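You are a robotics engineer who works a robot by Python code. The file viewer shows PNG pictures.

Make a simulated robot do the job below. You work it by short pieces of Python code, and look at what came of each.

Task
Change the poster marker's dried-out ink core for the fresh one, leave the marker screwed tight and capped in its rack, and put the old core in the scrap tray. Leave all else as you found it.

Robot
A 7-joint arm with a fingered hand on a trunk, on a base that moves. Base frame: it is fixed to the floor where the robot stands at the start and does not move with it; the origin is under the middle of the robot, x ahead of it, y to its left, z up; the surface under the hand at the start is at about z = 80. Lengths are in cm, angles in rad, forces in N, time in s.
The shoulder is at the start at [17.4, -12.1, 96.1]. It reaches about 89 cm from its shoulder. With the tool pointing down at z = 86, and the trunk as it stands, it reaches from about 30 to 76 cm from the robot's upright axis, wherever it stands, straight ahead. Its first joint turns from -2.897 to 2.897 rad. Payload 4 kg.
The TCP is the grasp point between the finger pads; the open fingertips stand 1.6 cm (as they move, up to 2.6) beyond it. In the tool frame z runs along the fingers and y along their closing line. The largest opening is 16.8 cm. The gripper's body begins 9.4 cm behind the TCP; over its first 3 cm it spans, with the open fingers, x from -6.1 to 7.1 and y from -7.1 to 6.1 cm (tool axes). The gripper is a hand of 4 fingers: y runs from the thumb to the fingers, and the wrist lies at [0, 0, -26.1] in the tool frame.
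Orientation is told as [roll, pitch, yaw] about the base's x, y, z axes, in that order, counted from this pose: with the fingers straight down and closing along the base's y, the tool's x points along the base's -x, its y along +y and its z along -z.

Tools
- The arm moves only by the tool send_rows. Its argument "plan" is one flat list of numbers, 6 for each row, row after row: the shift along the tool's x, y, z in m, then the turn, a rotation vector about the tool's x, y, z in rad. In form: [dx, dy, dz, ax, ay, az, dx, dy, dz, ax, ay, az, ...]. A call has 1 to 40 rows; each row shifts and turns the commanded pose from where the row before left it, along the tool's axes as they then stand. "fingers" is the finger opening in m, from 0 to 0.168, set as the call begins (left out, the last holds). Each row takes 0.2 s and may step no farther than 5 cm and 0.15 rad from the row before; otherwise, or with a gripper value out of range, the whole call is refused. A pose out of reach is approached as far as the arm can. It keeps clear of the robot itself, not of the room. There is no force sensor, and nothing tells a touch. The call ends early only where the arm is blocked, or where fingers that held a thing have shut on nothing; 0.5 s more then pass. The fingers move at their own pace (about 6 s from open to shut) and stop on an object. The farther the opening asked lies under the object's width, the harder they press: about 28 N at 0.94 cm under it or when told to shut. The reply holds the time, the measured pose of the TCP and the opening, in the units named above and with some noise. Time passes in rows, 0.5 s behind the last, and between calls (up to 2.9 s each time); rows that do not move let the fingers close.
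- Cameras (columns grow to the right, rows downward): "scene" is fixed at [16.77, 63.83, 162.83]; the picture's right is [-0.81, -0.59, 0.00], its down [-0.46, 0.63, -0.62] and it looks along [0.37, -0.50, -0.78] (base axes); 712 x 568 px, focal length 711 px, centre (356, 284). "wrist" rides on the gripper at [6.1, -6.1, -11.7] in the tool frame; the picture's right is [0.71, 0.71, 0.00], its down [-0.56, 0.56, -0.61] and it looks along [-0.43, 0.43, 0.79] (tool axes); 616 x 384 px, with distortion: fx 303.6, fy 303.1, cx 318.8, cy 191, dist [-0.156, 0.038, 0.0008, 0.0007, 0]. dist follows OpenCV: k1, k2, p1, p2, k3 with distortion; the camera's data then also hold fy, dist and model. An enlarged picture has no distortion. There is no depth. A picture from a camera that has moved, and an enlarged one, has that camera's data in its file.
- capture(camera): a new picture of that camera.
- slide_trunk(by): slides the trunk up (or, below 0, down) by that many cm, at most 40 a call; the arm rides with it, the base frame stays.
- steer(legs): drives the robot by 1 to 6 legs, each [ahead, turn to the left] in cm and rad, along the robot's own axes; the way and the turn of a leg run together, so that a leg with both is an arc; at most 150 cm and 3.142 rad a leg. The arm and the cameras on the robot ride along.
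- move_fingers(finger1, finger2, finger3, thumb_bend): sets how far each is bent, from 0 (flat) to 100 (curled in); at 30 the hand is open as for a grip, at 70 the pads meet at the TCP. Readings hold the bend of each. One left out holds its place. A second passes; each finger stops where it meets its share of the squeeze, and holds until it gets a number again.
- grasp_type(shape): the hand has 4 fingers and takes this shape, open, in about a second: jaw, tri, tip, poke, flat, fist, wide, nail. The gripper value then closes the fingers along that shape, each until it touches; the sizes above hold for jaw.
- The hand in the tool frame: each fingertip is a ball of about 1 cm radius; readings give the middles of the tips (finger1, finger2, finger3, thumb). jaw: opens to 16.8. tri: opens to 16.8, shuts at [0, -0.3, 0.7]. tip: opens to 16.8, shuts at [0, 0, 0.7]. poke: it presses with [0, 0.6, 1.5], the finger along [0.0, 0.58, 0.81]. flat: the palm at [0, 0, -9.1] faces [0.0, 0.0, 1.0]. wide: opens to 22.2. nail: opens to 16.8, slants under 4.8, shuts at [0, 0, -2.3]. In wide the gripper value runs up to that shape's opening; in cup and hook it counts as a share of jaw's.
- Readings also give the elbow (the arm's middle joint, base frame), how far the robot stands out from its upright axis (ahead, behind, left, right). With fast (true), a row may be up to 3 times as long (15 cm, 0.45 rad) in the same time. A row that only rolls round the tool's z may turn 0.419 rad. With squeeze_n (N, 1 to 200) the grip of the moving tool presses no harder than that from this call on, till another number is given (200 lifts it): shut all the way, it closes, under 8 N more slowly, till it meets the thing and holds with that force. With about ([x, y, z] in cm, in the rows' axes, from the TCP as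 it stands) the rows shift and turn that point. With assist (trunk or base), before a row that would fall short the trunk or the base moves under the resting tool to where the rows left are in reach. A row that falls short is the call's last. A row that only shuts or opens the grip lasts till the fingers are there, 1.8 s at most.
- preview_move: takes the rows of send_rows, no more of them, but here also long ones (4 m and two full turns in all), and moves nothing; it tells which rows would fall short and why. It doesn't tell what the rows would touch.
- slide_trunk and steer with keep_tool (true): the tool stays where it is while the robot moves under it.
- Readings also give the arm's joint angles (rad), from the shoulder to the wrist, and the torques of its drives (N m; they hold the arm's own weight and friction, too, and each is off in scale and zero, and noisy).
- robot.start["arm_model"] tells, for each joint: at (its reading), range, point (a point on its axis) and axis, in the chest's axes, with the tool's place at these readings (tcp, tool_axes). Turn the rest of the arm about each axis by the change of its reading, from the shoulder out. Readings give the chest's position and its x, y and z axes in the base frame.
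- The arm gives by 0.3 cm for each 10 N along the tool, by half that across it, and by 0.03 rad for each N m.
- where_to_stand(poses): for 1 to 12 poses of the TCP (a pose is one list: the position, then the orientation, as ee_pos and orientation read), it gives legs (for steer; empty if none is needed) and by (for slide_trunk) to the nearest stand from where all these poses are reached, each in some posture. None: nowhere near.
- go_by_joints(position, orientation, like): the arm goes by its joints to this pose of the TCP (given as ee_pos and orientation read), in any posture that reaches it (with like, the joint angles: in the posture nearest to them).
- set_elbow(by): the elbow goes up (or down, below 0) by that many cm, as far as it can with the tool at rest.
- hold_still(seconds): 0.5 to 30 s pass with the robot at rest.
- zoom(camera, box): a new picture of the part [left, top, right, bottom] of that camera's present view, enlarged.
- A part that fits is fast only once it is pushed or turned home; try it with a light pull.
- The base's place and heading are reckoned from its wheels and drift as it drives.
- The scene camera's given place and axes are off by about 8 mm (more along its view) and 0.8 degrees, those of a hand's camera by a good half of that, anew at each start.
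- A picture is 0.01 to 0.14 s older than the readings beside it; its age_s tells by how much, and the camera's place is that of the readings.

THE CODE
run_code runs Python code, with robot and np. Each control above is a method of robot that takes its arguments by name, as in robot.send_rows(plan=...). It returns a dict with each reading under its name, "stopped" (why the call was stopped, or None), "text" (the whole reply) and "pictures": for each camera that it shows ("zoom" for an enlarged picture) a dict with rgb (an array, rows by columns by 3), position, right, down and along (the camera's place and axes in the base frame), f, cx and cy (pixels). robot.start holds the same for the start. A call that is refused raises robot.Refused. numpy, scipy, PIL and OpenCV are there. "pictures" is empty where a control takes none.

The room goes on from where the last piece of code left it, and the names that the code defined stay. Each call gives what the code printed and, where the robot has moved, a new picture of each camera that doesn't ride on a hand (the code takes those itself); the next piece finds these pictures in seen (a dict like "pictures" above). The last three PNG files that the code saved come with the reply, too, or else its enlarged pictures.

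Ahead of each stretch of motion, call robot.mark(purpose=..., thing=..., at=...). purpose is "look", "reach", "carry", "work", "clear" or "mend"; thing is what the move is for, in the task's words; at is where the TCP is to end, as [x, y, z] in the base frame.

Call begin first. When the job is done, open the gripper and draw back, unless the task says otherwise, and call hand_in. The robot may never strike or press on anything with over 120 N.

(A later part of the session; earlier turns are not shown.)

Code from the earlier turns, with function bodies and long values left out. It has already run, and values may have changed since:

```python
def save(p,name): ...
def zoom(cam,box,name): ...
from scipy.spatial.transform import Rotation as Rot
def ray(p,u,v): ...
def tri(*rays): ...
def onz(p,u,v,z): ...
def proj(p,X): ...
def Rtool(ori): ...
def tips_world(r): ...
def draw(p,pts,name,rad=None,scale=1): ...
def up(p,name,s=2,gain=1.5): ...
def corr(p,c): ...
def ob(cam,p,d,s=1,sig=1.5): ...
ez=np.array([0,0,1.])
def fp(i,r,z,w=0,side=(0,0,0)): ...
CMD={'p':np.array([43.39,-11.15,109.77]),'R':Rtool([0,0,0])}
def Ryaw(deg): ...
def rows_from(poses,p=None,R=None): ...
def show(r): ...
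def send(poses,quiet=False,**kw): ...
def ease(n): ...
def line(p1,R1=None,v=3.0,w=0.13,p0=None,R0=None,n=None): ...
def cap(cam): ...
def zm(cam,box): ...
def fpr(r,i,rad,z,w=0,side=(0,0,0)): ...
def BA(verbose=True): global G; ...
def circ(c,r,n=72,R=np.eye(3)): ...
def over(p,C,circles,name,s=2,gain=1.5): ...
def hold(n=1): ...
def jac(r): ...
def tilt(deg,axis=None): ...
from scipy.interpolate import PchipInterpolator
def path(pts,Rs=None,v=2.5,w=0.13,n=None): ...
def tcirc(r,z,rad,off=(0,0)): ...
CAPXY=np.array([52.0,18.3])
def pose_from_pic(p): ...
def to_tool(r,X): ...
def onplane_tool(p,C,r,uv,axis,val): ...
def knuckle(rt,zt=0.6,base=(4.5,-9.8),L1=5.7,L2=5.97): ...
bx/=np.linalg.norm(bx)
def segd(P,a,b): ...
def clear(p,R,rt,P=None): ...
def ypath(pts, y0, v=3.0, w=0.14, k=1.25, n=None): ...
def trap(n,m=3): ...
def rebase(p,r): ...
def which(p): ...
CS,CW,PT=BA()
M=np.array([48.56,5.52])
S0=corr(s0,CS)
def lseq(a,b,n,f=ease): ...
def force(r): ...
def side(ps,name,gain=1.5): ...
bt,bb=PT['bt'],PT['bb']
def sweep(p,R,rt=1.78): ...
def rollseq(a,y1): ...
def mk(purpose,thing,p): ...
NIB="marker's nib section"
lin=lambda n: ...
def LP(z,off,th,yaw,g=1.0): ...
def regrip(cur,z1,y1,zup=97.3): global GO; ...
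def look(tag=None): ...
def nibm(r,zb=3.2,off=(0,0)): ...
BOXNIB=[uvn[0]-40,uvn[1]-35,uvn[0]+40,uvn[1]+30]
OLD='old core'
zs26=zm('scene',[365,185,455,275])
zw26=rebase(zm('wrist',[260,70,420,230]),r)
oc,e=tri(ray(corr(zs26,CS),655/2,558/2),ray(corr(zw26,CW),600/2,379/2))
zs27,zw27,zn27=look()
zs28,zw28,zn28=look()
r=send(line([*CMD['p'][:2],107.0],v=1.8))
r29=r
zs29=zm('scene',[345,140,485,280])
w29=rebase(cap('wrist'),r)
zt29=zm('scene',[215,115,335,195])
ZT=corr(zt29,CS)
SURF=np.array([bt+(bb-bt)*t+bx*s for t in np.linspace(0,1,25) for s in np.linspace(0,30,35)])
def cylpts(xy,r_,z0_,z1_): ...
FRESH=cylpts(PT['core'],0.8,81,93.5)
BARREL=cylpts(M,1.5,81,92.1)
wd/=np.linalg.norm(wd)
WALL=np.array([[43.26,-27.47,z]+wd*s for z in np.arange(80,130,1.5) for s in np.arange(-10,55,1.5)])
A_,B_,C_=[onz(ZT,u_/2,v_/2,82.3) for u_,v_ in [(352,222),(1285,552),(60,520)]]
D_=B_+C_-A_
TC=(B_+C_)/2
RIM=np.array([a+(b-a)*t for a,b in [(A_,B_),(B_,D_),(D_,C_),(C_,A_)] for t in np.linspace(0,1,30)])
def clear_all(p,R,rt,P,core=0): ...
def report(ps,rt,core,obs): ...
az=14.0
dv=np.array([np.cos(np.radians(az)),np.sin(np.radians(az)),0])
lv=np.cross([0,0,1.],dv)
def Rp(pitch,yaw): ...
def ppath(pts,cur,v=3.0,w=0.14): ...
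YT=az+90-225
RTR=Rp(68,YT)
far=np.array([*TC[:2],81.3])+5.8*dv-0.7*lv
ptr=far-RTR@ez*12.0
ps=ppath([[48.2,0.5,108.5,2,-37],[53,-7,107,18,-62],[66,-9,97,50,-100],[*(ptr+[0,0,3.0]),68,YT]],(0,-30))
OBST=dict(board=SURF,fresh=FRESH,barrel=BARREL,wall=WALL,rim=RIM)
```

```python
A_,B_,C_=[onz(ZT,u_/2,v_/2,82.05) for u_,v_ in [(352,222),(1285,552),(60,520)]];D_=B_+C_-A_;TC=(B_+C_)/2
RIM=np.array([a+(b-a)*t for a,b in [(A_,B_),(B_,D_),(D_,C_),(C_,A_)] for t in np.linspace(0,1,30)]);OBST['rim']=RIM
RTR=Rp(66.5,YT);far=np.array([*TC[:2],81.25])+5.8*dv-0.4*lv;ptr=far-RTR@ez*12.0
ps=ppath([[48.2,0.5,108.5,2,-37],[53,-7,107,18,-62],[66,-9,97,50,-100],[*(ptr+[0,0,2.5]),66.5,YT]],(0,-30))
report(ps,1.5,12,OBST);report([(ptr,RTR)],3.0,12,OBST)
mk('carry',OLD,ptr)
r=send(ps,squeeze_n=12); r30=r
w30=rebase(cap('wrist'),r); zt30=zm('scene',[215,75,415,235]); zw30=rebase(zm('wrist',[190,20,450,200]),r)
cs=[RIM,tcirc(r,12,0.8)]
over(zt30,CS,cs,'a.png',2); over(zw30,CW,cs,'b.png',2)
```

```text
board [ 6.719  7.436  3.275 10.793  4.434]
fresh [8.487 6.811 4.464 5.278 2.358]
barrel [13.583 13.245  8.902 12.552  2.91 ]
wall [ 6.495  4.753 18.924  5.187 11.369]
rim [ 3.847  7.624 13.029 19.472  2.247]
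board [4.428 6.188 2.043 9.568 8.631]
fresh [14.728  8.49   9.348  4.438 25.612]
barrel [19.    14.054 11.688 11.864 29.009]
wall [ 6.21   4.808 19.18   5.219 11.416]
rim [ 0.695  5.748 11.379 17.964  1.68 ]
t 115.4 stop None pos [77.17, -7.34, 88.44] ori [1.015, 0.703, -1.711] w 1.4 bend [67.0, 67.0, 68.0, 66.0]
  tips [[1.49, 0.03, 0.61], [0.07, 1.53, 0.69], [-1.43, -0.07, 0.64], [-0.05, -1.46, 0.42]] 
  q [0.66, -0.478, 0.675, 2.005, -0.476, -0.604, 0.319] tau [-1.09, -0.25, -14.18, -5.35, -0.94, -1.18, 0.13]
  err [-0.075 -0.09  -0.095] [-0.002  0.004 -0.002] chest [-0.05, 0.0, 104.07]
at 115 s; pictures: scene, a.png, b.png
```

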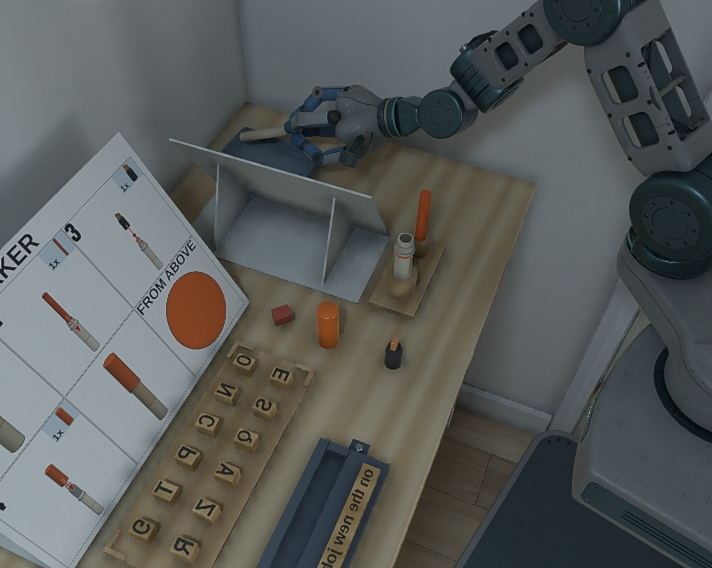

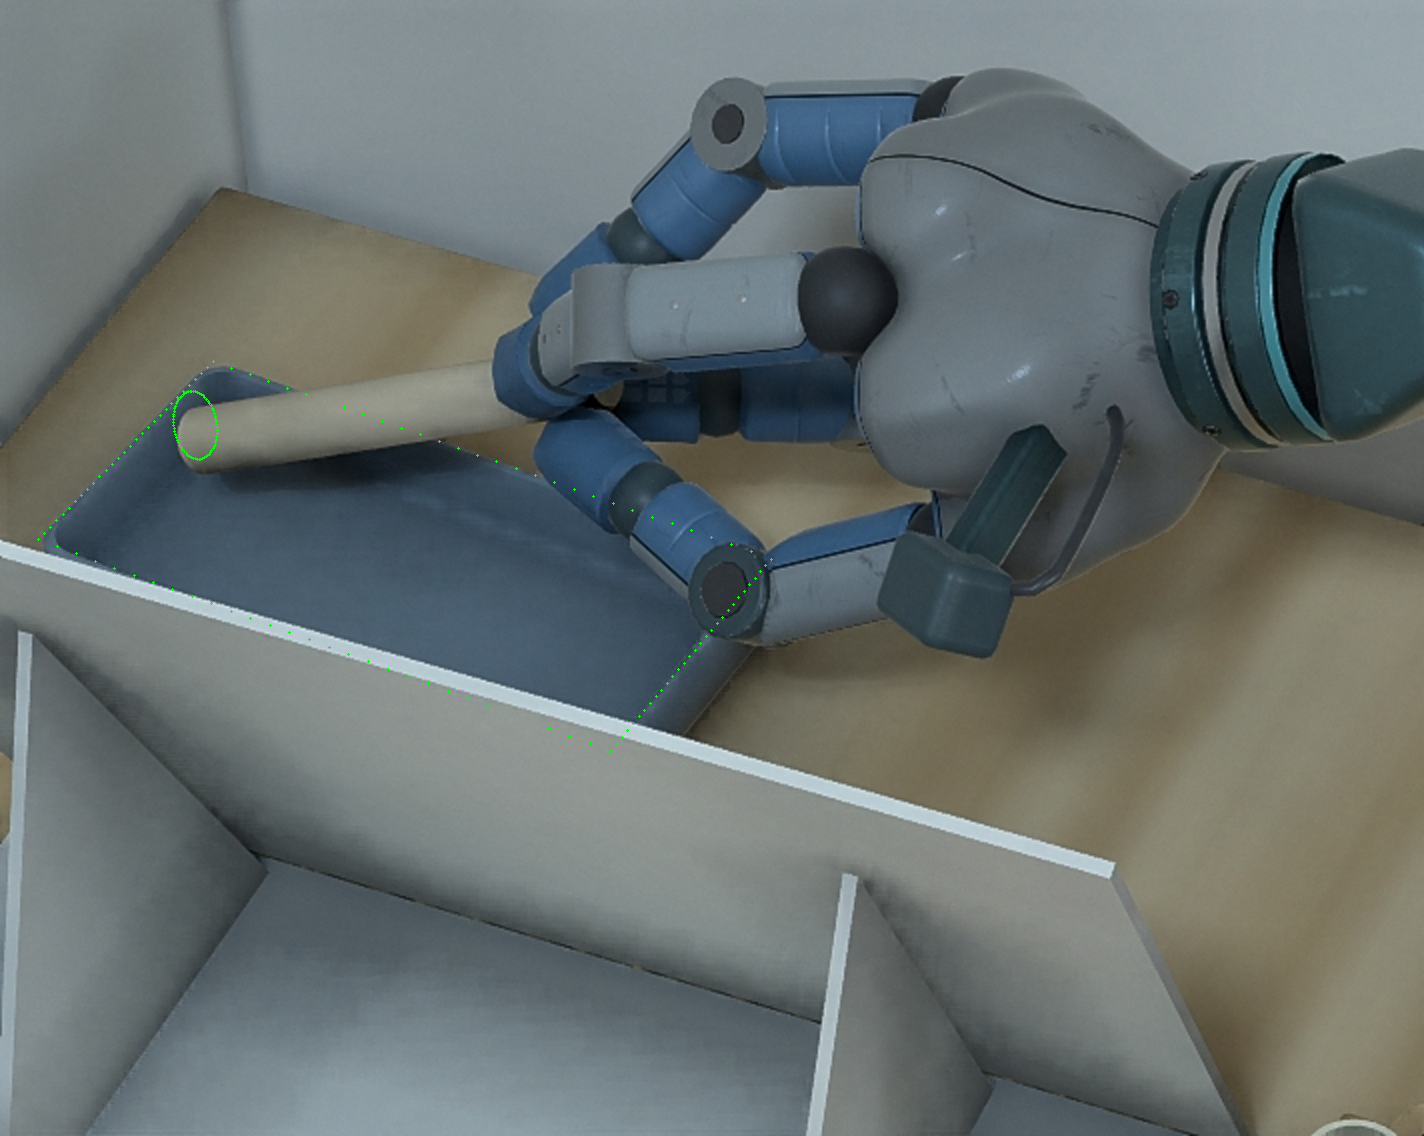

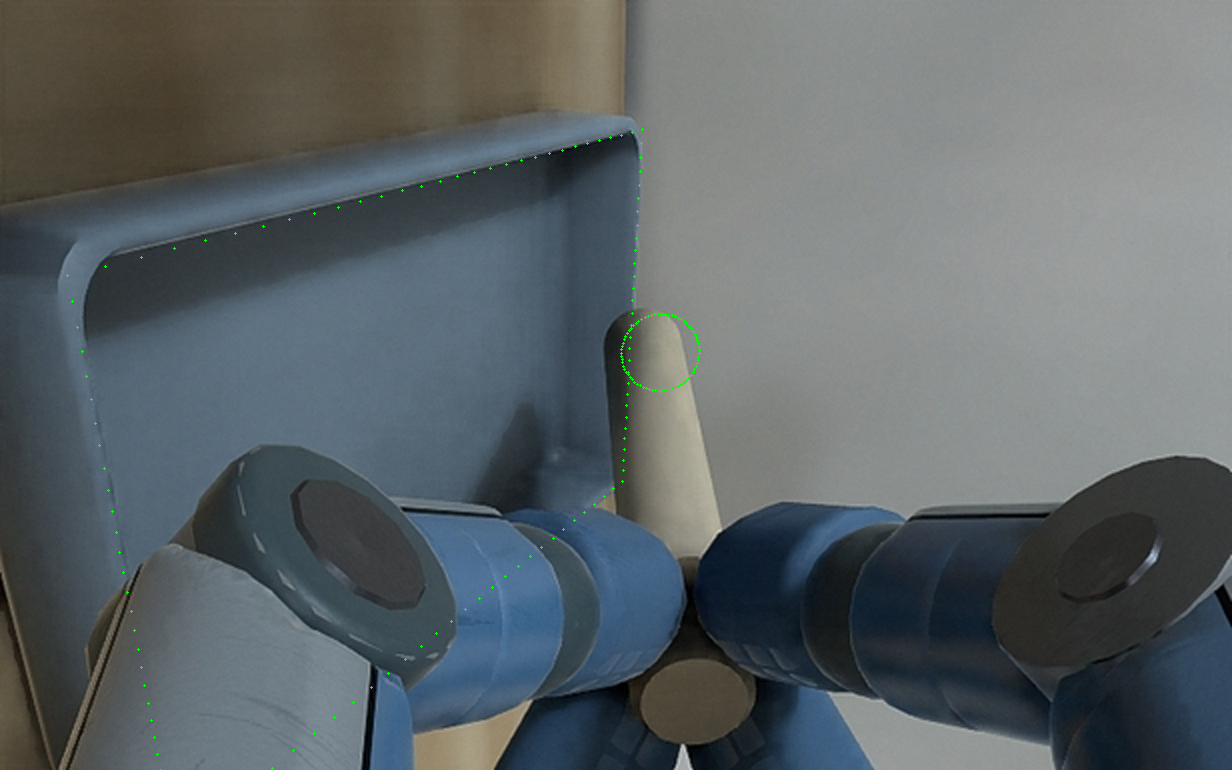

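```python
mk('carry',OLD,ptr+[0,0,0.3])
r=send(line(ptr+[0,0,0.3],n=4))
mk('clear',OLD,ptr+[0,0,0.3])
r=send(hold(1),fingers=0.042); r31=r
zt31=zm('scene',[215,75,415,235]); zw31=rebase(zm('wrist',[150,20,450,220]),r)
up(zt31,'a.png',1); up(zw31,'b.png',1)
```

```text
t 116.7 stop None pos [77.24, -7.31, 86.31] ori [1.015, 0.701, -1.709] w 1.33 bend [67.0, 67.0, 68.0, 67.0]
  tips [[1.49, 0.03, 0.61], [0.07, 1.53, 0.69], [-1.43, -0.07, 0.64], [-0.01, -1.5, 0.63]] 
  q [0.663, -0.48, 0.752, 1.977, -0.494, -0.648, 0.288] tau [-0.5, 0.0, -14.72, -4.94, -0.87, -1.11, 0.1]
  err [-0.005 -0.06  -0.025] [-0.004  0.004 -0.   ] chest [-0.05, 0.0, 104.07]
t 117.9 stop None pos [77.24, -7.31, 86.31] ori [1.015, 0.701, -1.709] w 4.17 bend [60.0, 60.0, 60.0, 60.0]
  tips [[3.04, -0.02, 0.69], [0.0, 3.02, 0.64], [-3.11, -0.03, 0.68], [-0.02, -3.15, 0.77]] 
  q [0.663, -0.48, 0.752, 1.979, -0.494, -0.648, 0.288] tau [-0.39, -0.02, -14.43, -5.03, -0.98, -1.16, 0.08]
  err [-0.005 -0.06  -0.025] [-0.004  0.004 -0.   ] chest [-0.04, 0.0, 104.07]
at 118 s; pictures: scene, a.png, b.png
```

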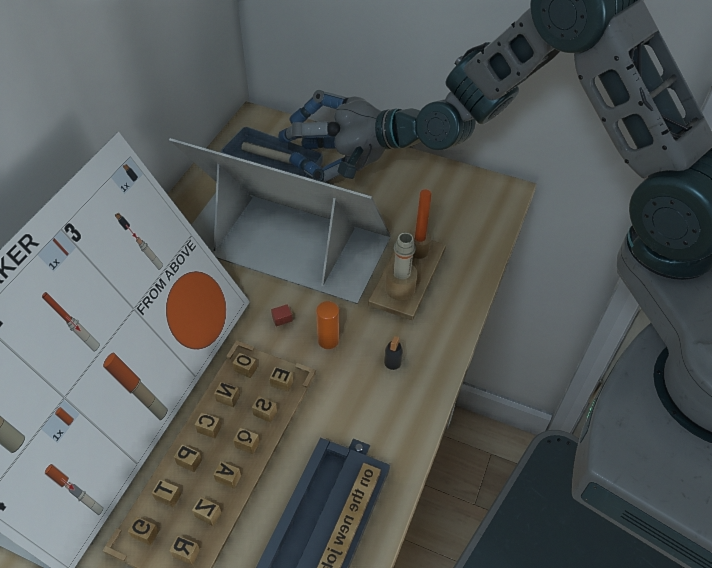

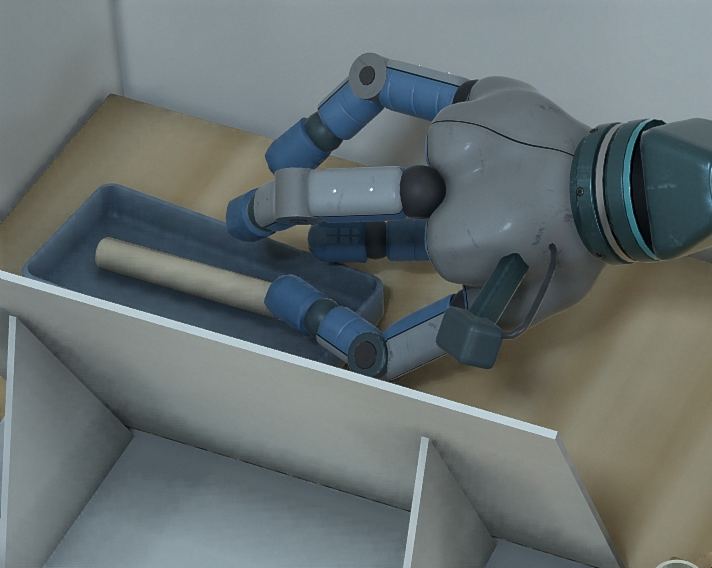

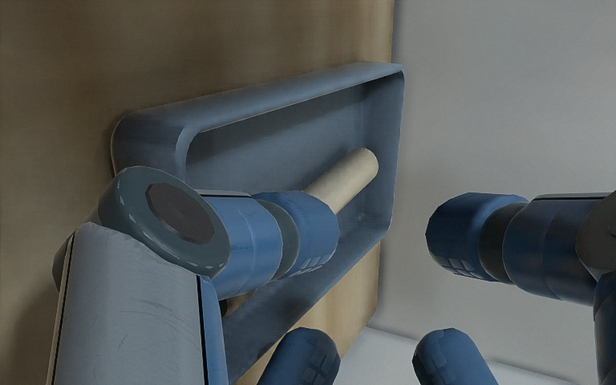

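```python
NEW='fresh core';FC=PT['core'][:2]
ps=ppath([[74.5,-7.9,89.5,64,YT+2],[63,-8.5,96,40,-90],[53,-4.5,99,10,-45],[*FC,97.0,0,-28],[*FC,93.5,0,-28]],(66.5,YT))
print(len(ps));report(ps,2.8,0,OBST);print(robot.preview_move(plan=rows_from(ps))['text'])
m=min(clear_all(p,R,2.8,P).min() for p,R in ps for n,P in OBST.items() if n!='rim')
if m>0.5:
    mk('reach',NEW,[*FC,93.5])
    r=send(ps,fingers=0.036); r32=r
    zs32=zm('scene',[375,150,475,250]); zw32=rebase(zm('wrist',[260,70,420,230]),r); zt32=zm('scene',[215,115,335,195])
    over(zs32,CS,[tcirc(r,0,0.75)],'a.png',1); over(zw32,CW,[tcirc(r,0,0.75),tcirc(r,9.1,0.8)],'b.png',2); up(zt32,'c.png',1)
```

```text
23
board [ 1.829  5.595  2.489 10.141]
fresh [0.953 5.825 3.551 4.679]
barrel [ 3.676  8.634  8.007 12.086]
wall [ 6.088  4.734 18.962  5.157]
rim [ 1.68   6.694 12.233 18.844]
every row is in reach
fingertips at the last pose, as now bent (base frame): [[47.7, -1.0, 92.8], [51.7, 0.3, 92.7], [53.1, -3.8, 92.8], [48.9, -5.1, 92.8]]
t 123.0 stop None pos [50.37, -2.27, 93.27] ori [-0.002, -0.003, -0.49] w 3.66 bend [61.0, 61.0, 62.0, 61.0]
  tips [[2.83, -0.05, 0.7], [-0.04, 2.77, 0.69], [-2.65, 0.02, 0.53], [0.0, -2.79, 0.54]] 
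  q [0.583, -0.805, 0.035, 2.042, 0.009, 1.065, -0.866] tau [-0.25, -0.39, -8.17, -6.31, 0.04, -0.03, 0.07]
  err [-0.03   0.033 -0.23 ] [-0.003 -0.002 -0.001] chest [-0.05, 0.0, 104.03]
at 123 s; pictures: scene, a.png, b.png, c.png
```

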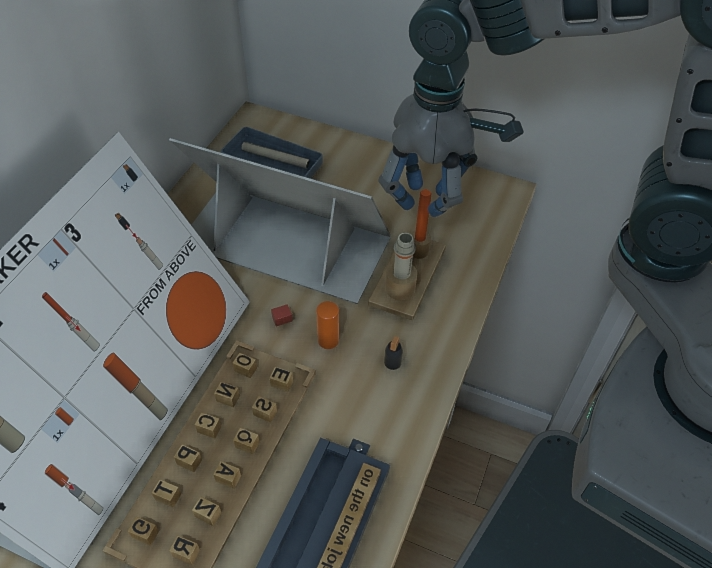

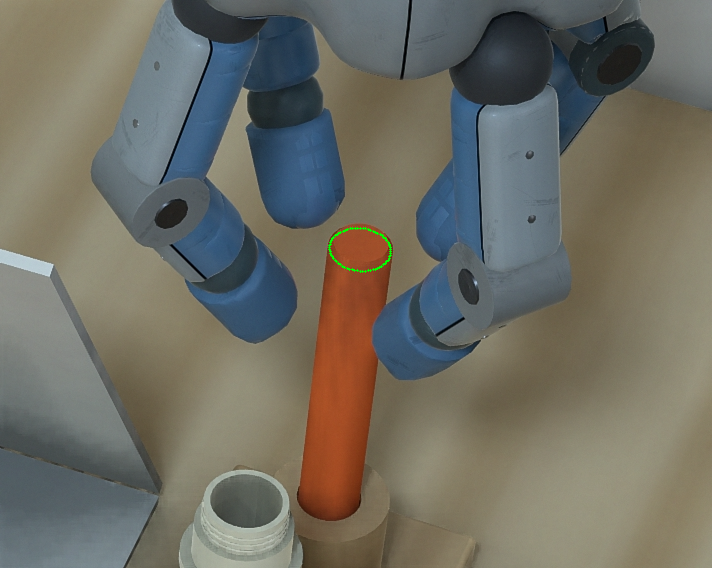

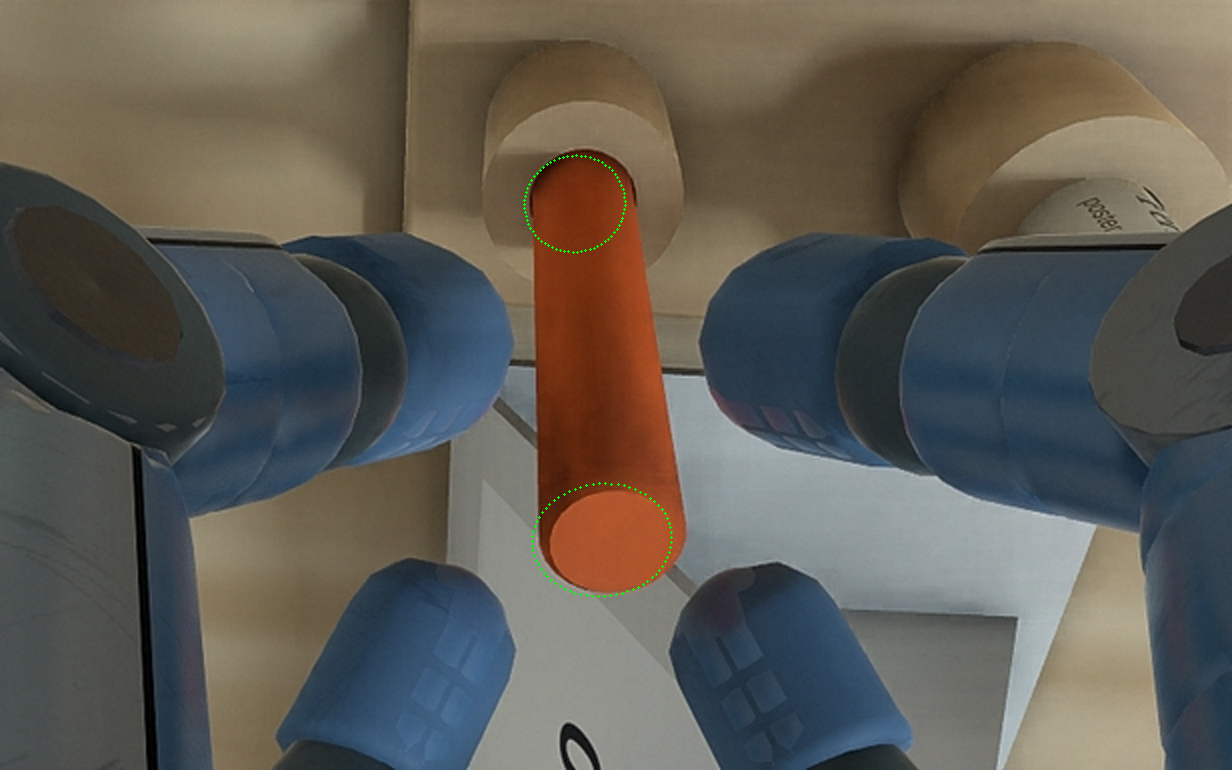

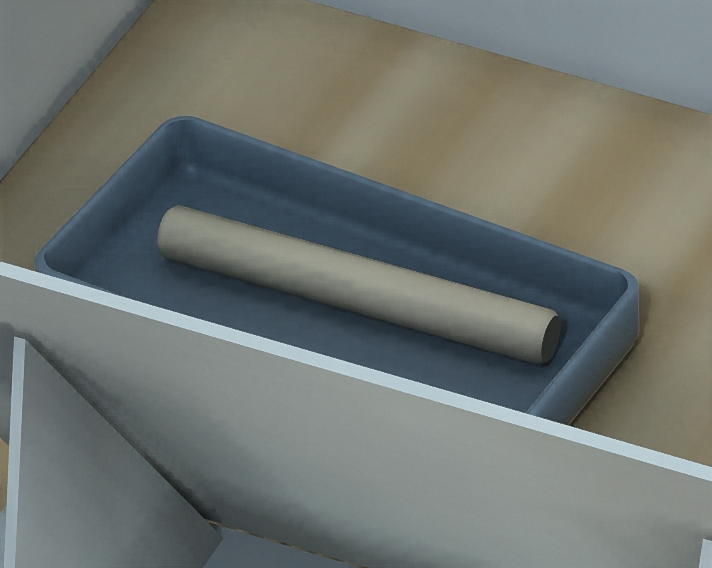

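```python
r=send([(CMD['p']+[0,0.06,0],CMD['R'])]+[(CMD['p']+[0,0.06,0],CMD['R'])]*6,fingers=0.0,squeeze_n=10)
assert 1.0<r['gripper_width']<1.9
mk('carry',NEW,[*M,104.9])
ps=ypath([[*CMD['p'][:2],98.5,-28],[50.0,-0.6,104.6,-27],[49.0,3.7,106,-26],[*M,105.0,-25]],-28,v=1.9)
report(ps[6:],1.5,12,dict(board=SURF,barrel=cylpts(M,1.05,90,92.1)))
r=send(ps); r33=r
BOXT=[380,208,430,258]
zs33=zm('scene',BOXT); zw33=rebase(zm('wrist',[285,55,375,125]),r)
cs=[tcirc(r,11.75,0.8),tcirc(r,11.95,0.66),circ([*M,92.05],0.85)]
over(zs33,CS,cs,'a.png',2); over(zw33,CW,cs,'b.png',2)
```

```text
t 125.8 stop None pos [50.36, -2.27, 93.28] ori [-0.002, -0.003, -0.49] w 1.13 bend [68.0, 67.0, 67.0, 67.0]
  tips [[1.44, 0.06, 0.75], [0.01, 1.46, 0.74], [-1.52, -0.02, 0.59], [-0.01, -1.43, 0.58]] 
  q [0.583, -0.805, 0.033, 2.042, 0.009, 1.065, -0.866] tau [-0.08, -0.12, -8.41, -6.64, 0.05, 0.02, 0.02]
  err [-0.04  -0.027 -0.22 ] [-0.003 -0.002 -0.001] chest [-0.05, 0.0, 104.03]
board [ 6.528 13.471 22.3   25.94   4.142]
barrel [11.259 18.688 24.735 31.206  0.85 ]
t 128.6 stop None pos [48.41, 5.3, 105.0] ori [0.001, 0.001, -0.434] w 1.12 bend [68.0, 67.0, 67.0, 68.0]
  tips [[1.5, 0.0, 0.72], [0.01, 1.46, 0.74], [-1.52, -0.02, 0.59], [0.01, -1.54, 0.63]] 
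  q [0.398, -0.812, -0.11, 1.787, 0.005, 1.464, -0.728] tau [-0.67, -0.32, -7.06, -6.8, -0.06, -0.04, 0.09]
  err [-0.15 -0.22  0.  ] [0.001 0.    0.002] chest [-0.04, 0.0, 104.03]
at 129 s; pictures: scene, a.png, b.png
```

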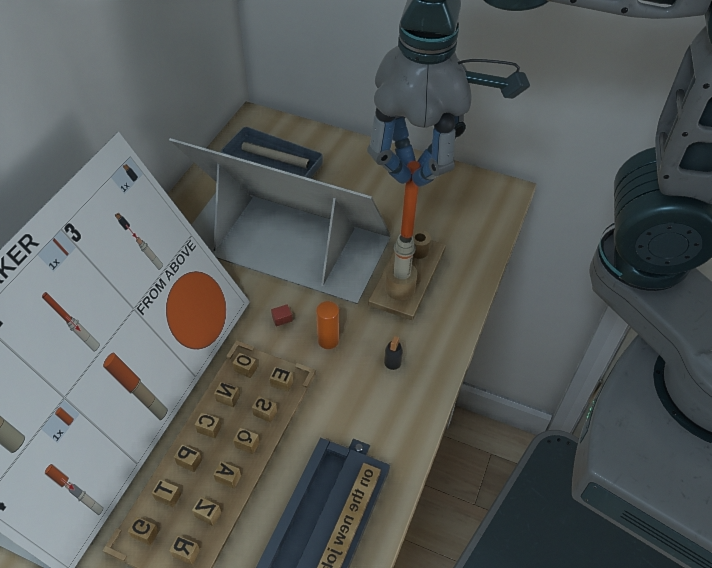

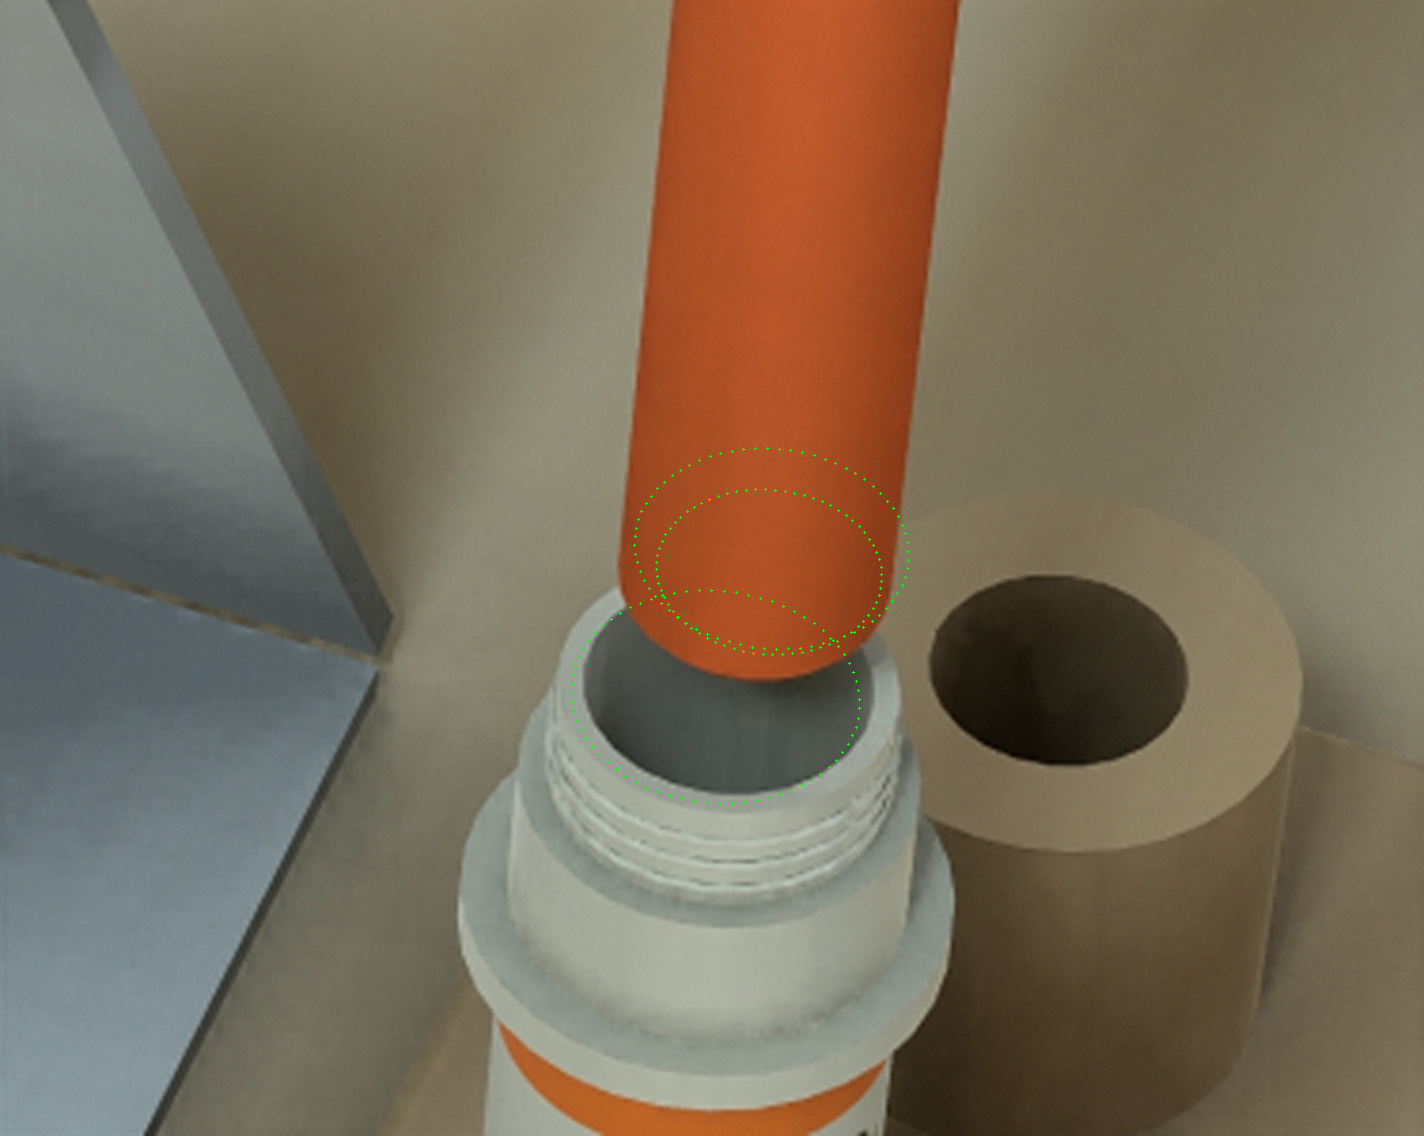

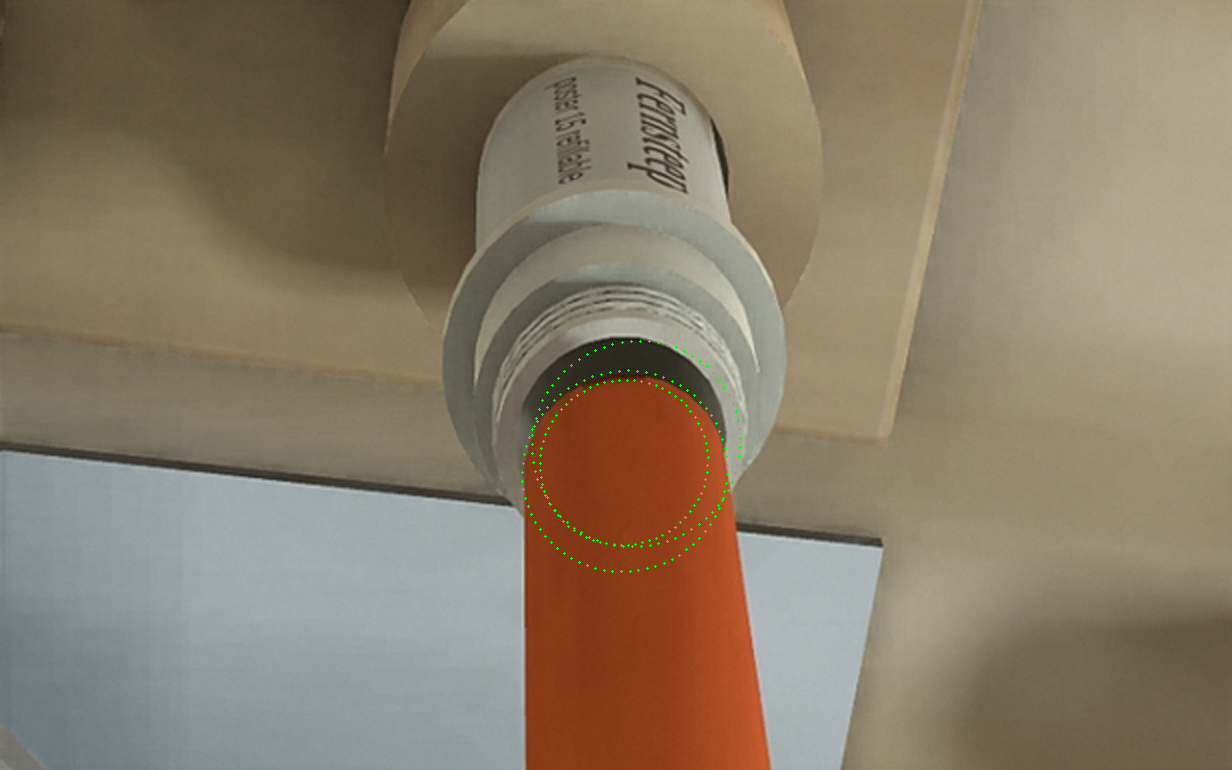

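```python
a_=tri(ray(corr(zs33,CS),729/2,690/2),ray(corr(zw33,CW),624/2,441/2));b_=tri(ray(corr(zs33,CS),755/2,577/2),ray(corr(zw33,CW),625/2,476/2));print(a_,b_)
d=(a_[0]-b_[0]);d[2]=0;print(d)
assert np.linalg.norm(d)<0.3
p0=CMD['p']+d
mk('carry',NEW,[p0[0],p0[1],93.9])
r=send([(p0+[0,0,-dz],CMD['R']) for dz in (0.2,0.5,0.8,1.1,1.5,2.0,2.5)]); r34=r
zs34=zm('scene',[365,165,465,265]); zw34=rebase(zm('wrist',[260,55,420,215]),r)
up(zs34,'a.png',1); up(zw34,'b.png',1)
```

```text
(array([48.547,  5.415, 92.032]), [0.01708494156516014, 0.017084941565165226]) (array([48.484,  5.366, 93.011]), [0.020417435366172035, 0.020417435366176875])
[0.063 0.049 0.   ]
t 130.3 stop None pos [48.53, 5.55, 102.45] ori [0.002, 0.0, -0.437] w 1.12 bend [68.0, 67.0, 67.0, 68.0]
  tips [[1.5, 0.0, 0.72], [0.01, 1.46, 0.74], [-1.52, -0.02, 0.59], [0.01, -1.54, 0.63]] 
  q [0.407, -0.82, -0.096, 1.859, 0.0, 1.381, -0.723] tau [0.26, -0.3, -7.23, -6.99, -0.07, 0.01, 0.04]
  err [-0.093 -0.019 -0.05 ] [ 0.002 -0.001 -0.001] chest [-0.05, 0.01, 104.03]
at 130 s; pictures: scene, a.png, b.png
```

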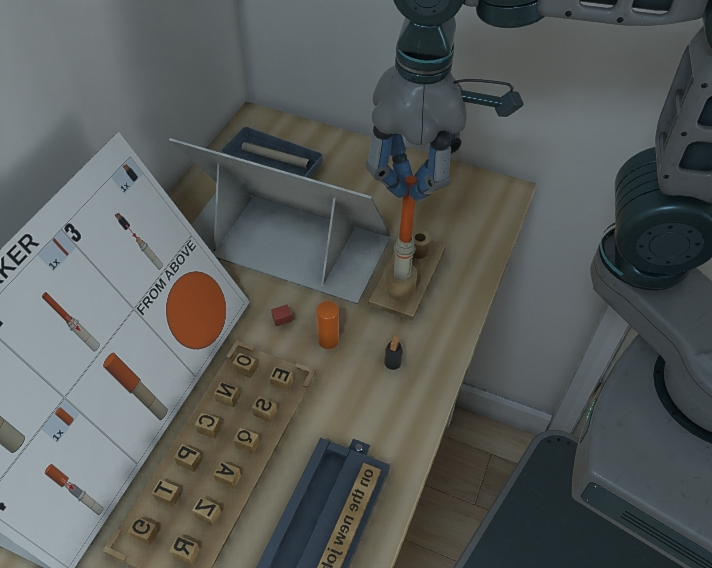

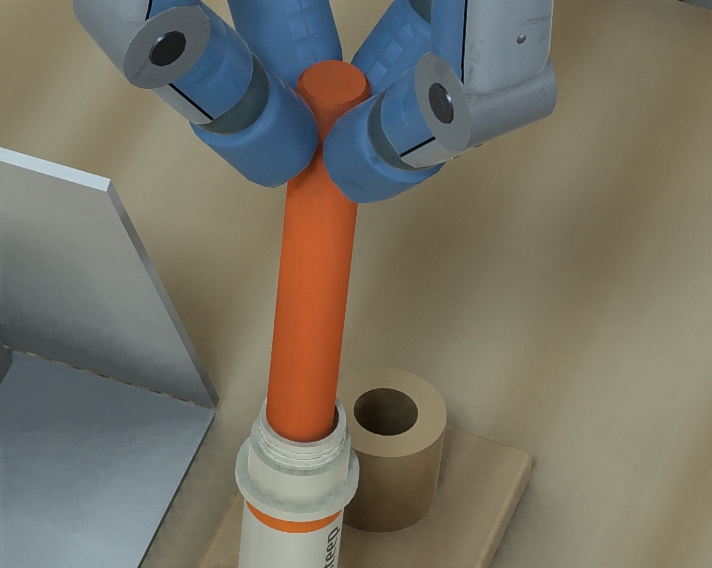

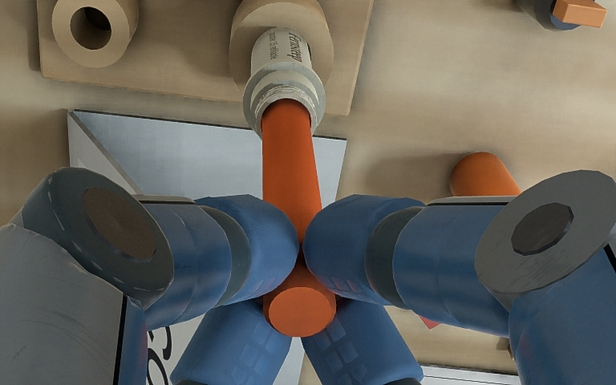

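```python
mk('carry',NEW,[*M,93.72])
r=send(line([48.58,5.53,93.72],Ryaw(-30),v=1.5)); r35=r
zs35,zw35,zn35=look(); side([zs27,zs35],'a.png'); side([zw27,zw35],'b.png')
zsn=zm('scene',BOXNIB); print(onz(corr(zsn,CS),378,262,84.15),onz(corr(zsn,CS),363,406,80.05))
```

```text
t 132.6 stop None pos [48.48, 5.56, 93.7] ori [0.0, 0.0, -0.519] w 1.12 bend [68.0, 67.0, 67.0, 68.0]
  tips [[1.5, 0.0, 0.72], [0.01, 1.46, 0.74], [-1.52, -0.02, 0.59], [0.01, -1.54, 0.63]] 
  q [0.463, -0.897, -0.002, 2.068, 0.0, 1.077, -0.616] tau [-0.85, -0.43, -7.88, -6.34, 0.03, 0.02, 0.06]
  err [-0.1   0.03 -0.02] [0.    0.    0.005] chest [-0.04, 0.06, 104.05]
[42.649 16.029 84.15 ] [42.672 15.98  80.05 ]
at 133 s; pictures: scene, a.png, b.png
```

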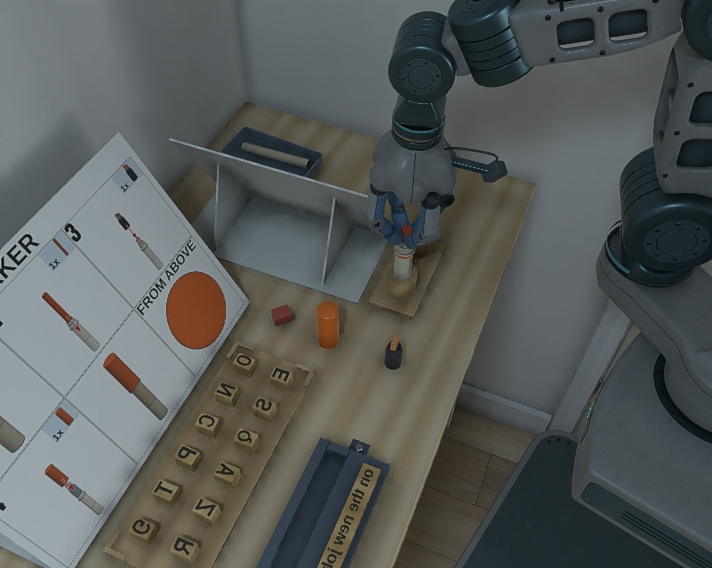

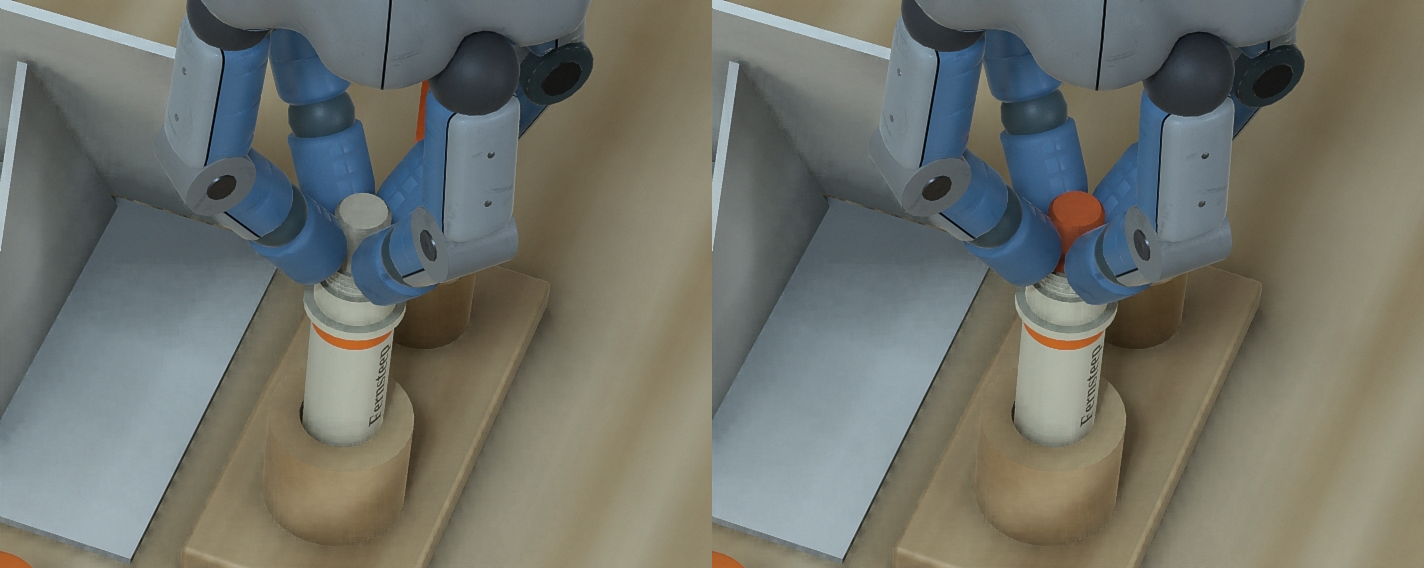

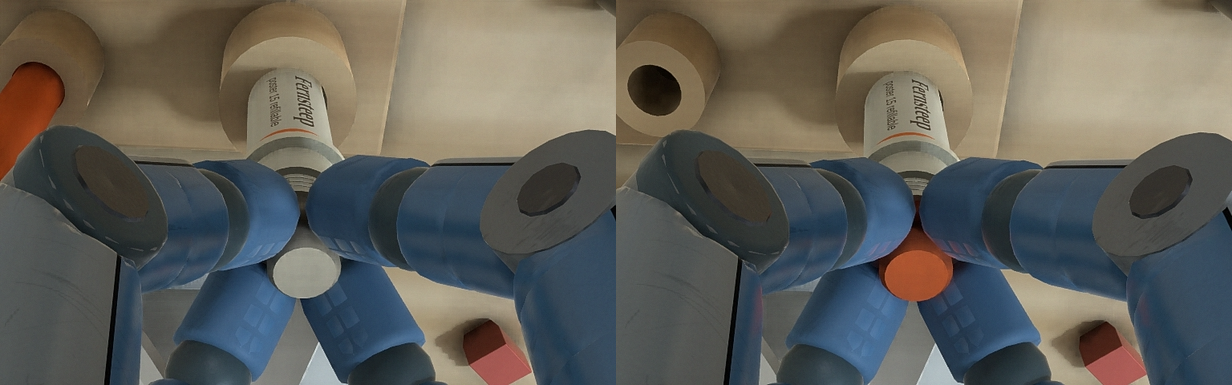

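```python
mk('clear',NEW,[*M,97])
r=send(hold(2),fingers=0.038,quiet=True)
NIBXY=np.array([42.68,16.04])
mk('reach',NIB,[*NIBXY,83.28])
ps=ypath([[48.5,5.65,96.8,-30],[46.8,9,97.5,-31],[43.5,14.8,94,-33],[*NIBXY,88.8,-33],[*NIBXY,83.28,-33]],-30,v=2.4)
MK=np.vstack([cylpts(M,0.8,92,93.9),cylpts(M,1.5,85,92)])
report(ps,2.9,0,dict(board=SURF,marker=MK,nib=np.vstack([cylpts(NIBXY,1.18,80,83.1),cylpts(NIBXY,0.85,84,85.8)])))
r=send(ps); r36=r
zs36=zm('scene',BOXNIB); zw36=rebase(zm('wrist',[260,70,420,230]),r)
over(zs36,CS,nibm(r,3.25),'a.png',1,2); over(zw36,CW,nibm(r,3.25),'b.png',2,2)
```

```text
board [ 1.429  3.719 15.085 11.101]
marker [ 1.033  4.187 13.63  11.759]
nib [ 0.695  3.314 11.189 15.996]
t 137.0 stop None pos [42.5, 15.93, 83.07] ori [-0.002, 0.002, -0.574] w 3.82 bend [61.0, 61.0, 61.0, 61.0]
  tips [[2.86, -0.04, 0.69], [0.05, 2.82, 0.63], [-2.8, 0.06, 0.64], [0.03, -2.92, 0.67]] 
  q [0.229, -0.997, 0.157, 2.311, 0.002, 0.675, -0.23] tau [-0.6, 0.09, -8.53, -5.57, 0.03, -0.01, 0.04]
  err [-0.18 -0.11 -0.21] [-0.001  0.003  0.002] chest [-0.04, 0.07, 104.05]
at 137 s; pictures: scene, a.png, b.png
```

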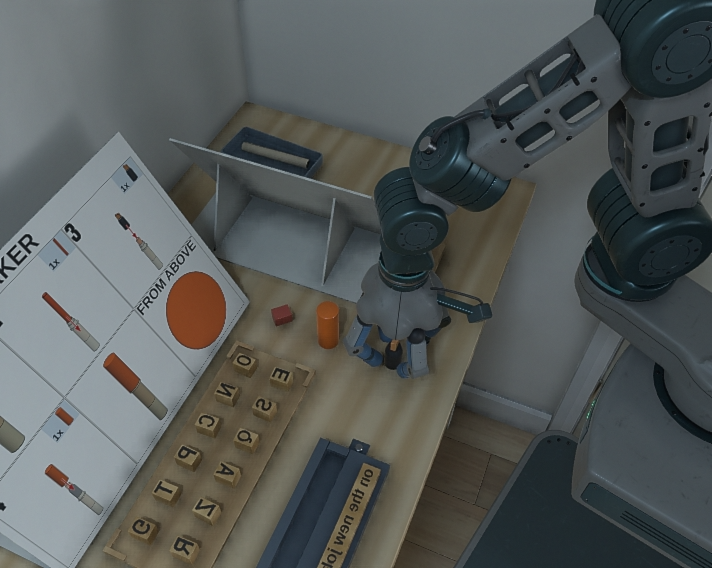

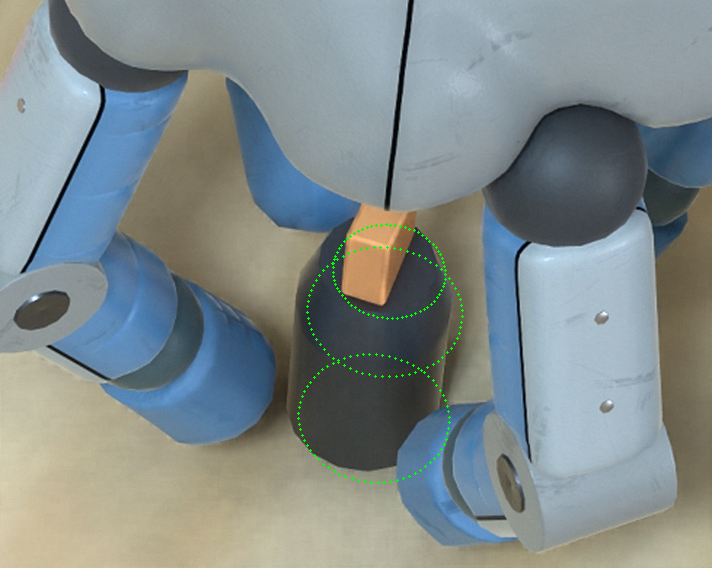

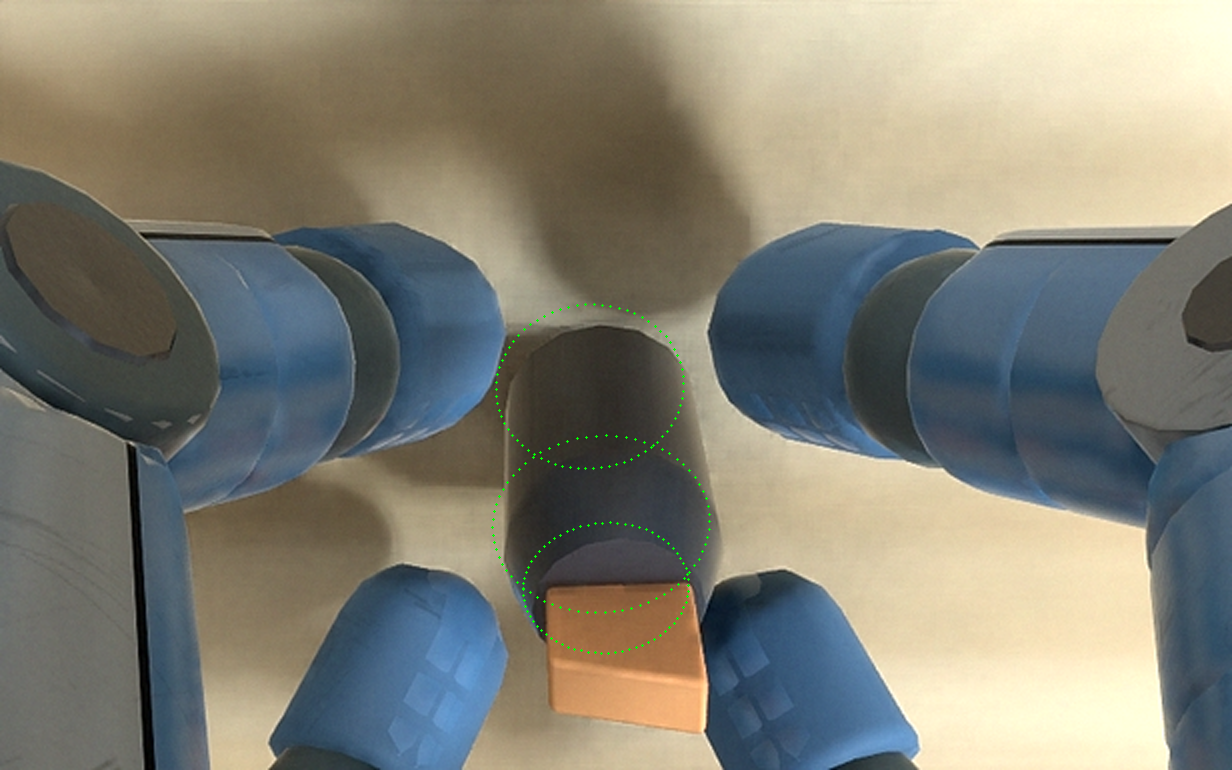

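```python
p0=CMD['p']+[0.12,0.1,0.1]
r=send([(p0,CMD['R'])]*7,fingers=0.0,squeeze_n=28)
assert 1.7<r['gripper_width']<2.6
t=np.array(r['fingertips']);GO=np.array([(t[0,0]+t[2,0])/2,(t[1,1]+t[3,1])/2,0]);print(GO)
mk('carry',NIB,[*M,97.8])
pe=LP(97.8,0,0,68)[0]
ps=ypath([[*p0[:2],87,-28],[43.6,14.6,95,5],[46.5,9,99,42],[*pe,68]],-33,v=2.4)
report(ps,1.8,3.3,dict(board=SURF,marker=MK,cap=cylpts(CAPXY,1.45,80,87.3)))
r=send(ps); r37=r
zs37=zm('scene',[375,195,440,260]); zw37=rebase(zm('wrist',[270,70,400,230]),r)
cs=nibm(r,3.2)+[circ([*M,90.2],1.5),circ([*M,92.05],1.03)]
over(zs37,CS,cs,'a.png',2,2); over(zw37,CW,cs,'b.png',2,2)
```

```text
t 138.5 stop None pos [42.72, 15.97, 83.24] ori [0.0, 0.001, -0.574] w 1.75 bend [66.0, 66.0, 66.0, 66.0]
  tips [[1.72, -0.01, 0.74], [0.03, 1.94, 0.73], [-1.77, 0.02, 0.72], [0.04, -1.58, 0.63]] 
  q [0.227, -0.995, 0.155, 2.306, 0.002, 0.681, -0.23] tau [-0.41, -0.17, -8.58, -5.06, 0.02, 0.05, 0.03]
  err [-0.08 -0.17 -0.14] [0.001 0.001 0.002] chest [-0.05, 0.06, 104.05]
[-0.025  0.18   0.   ]
board [ 2.165  6.553 13.676 11.545  4.015]
marker [ 2.355  4.514 13.723 12.39   0.362]
cap [ 4.111  5.442 17.72  16.691  7.116]
t 142.5 stop None pos [48.55, 5.36, 97.75] ori [-0.002, -0.002, 1.189] w 1.88 bend [66.0, 66.0, 66.0, 65.0]
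  tips [[1.72, -0.01, 0.74], [-0.03, 1.84, 0.71], [-1.77, 0.02, 0.72], [-0.06, -1.68, 0.53]] 
  q [0.555, -1.016, -0.003, 1.923, 0.005, 1.218, -2.302] tau [-1.12, -0.66, -7.95, -6.53, 0.04, 0.05, 0.01]
  err [-0.168 -0.069 -0.05 ] [ 0.001 -0.003  0.002] chest [-0.06, 0.04, 104.05]
at 143 s; pictures: scene, a.png, b.png
```

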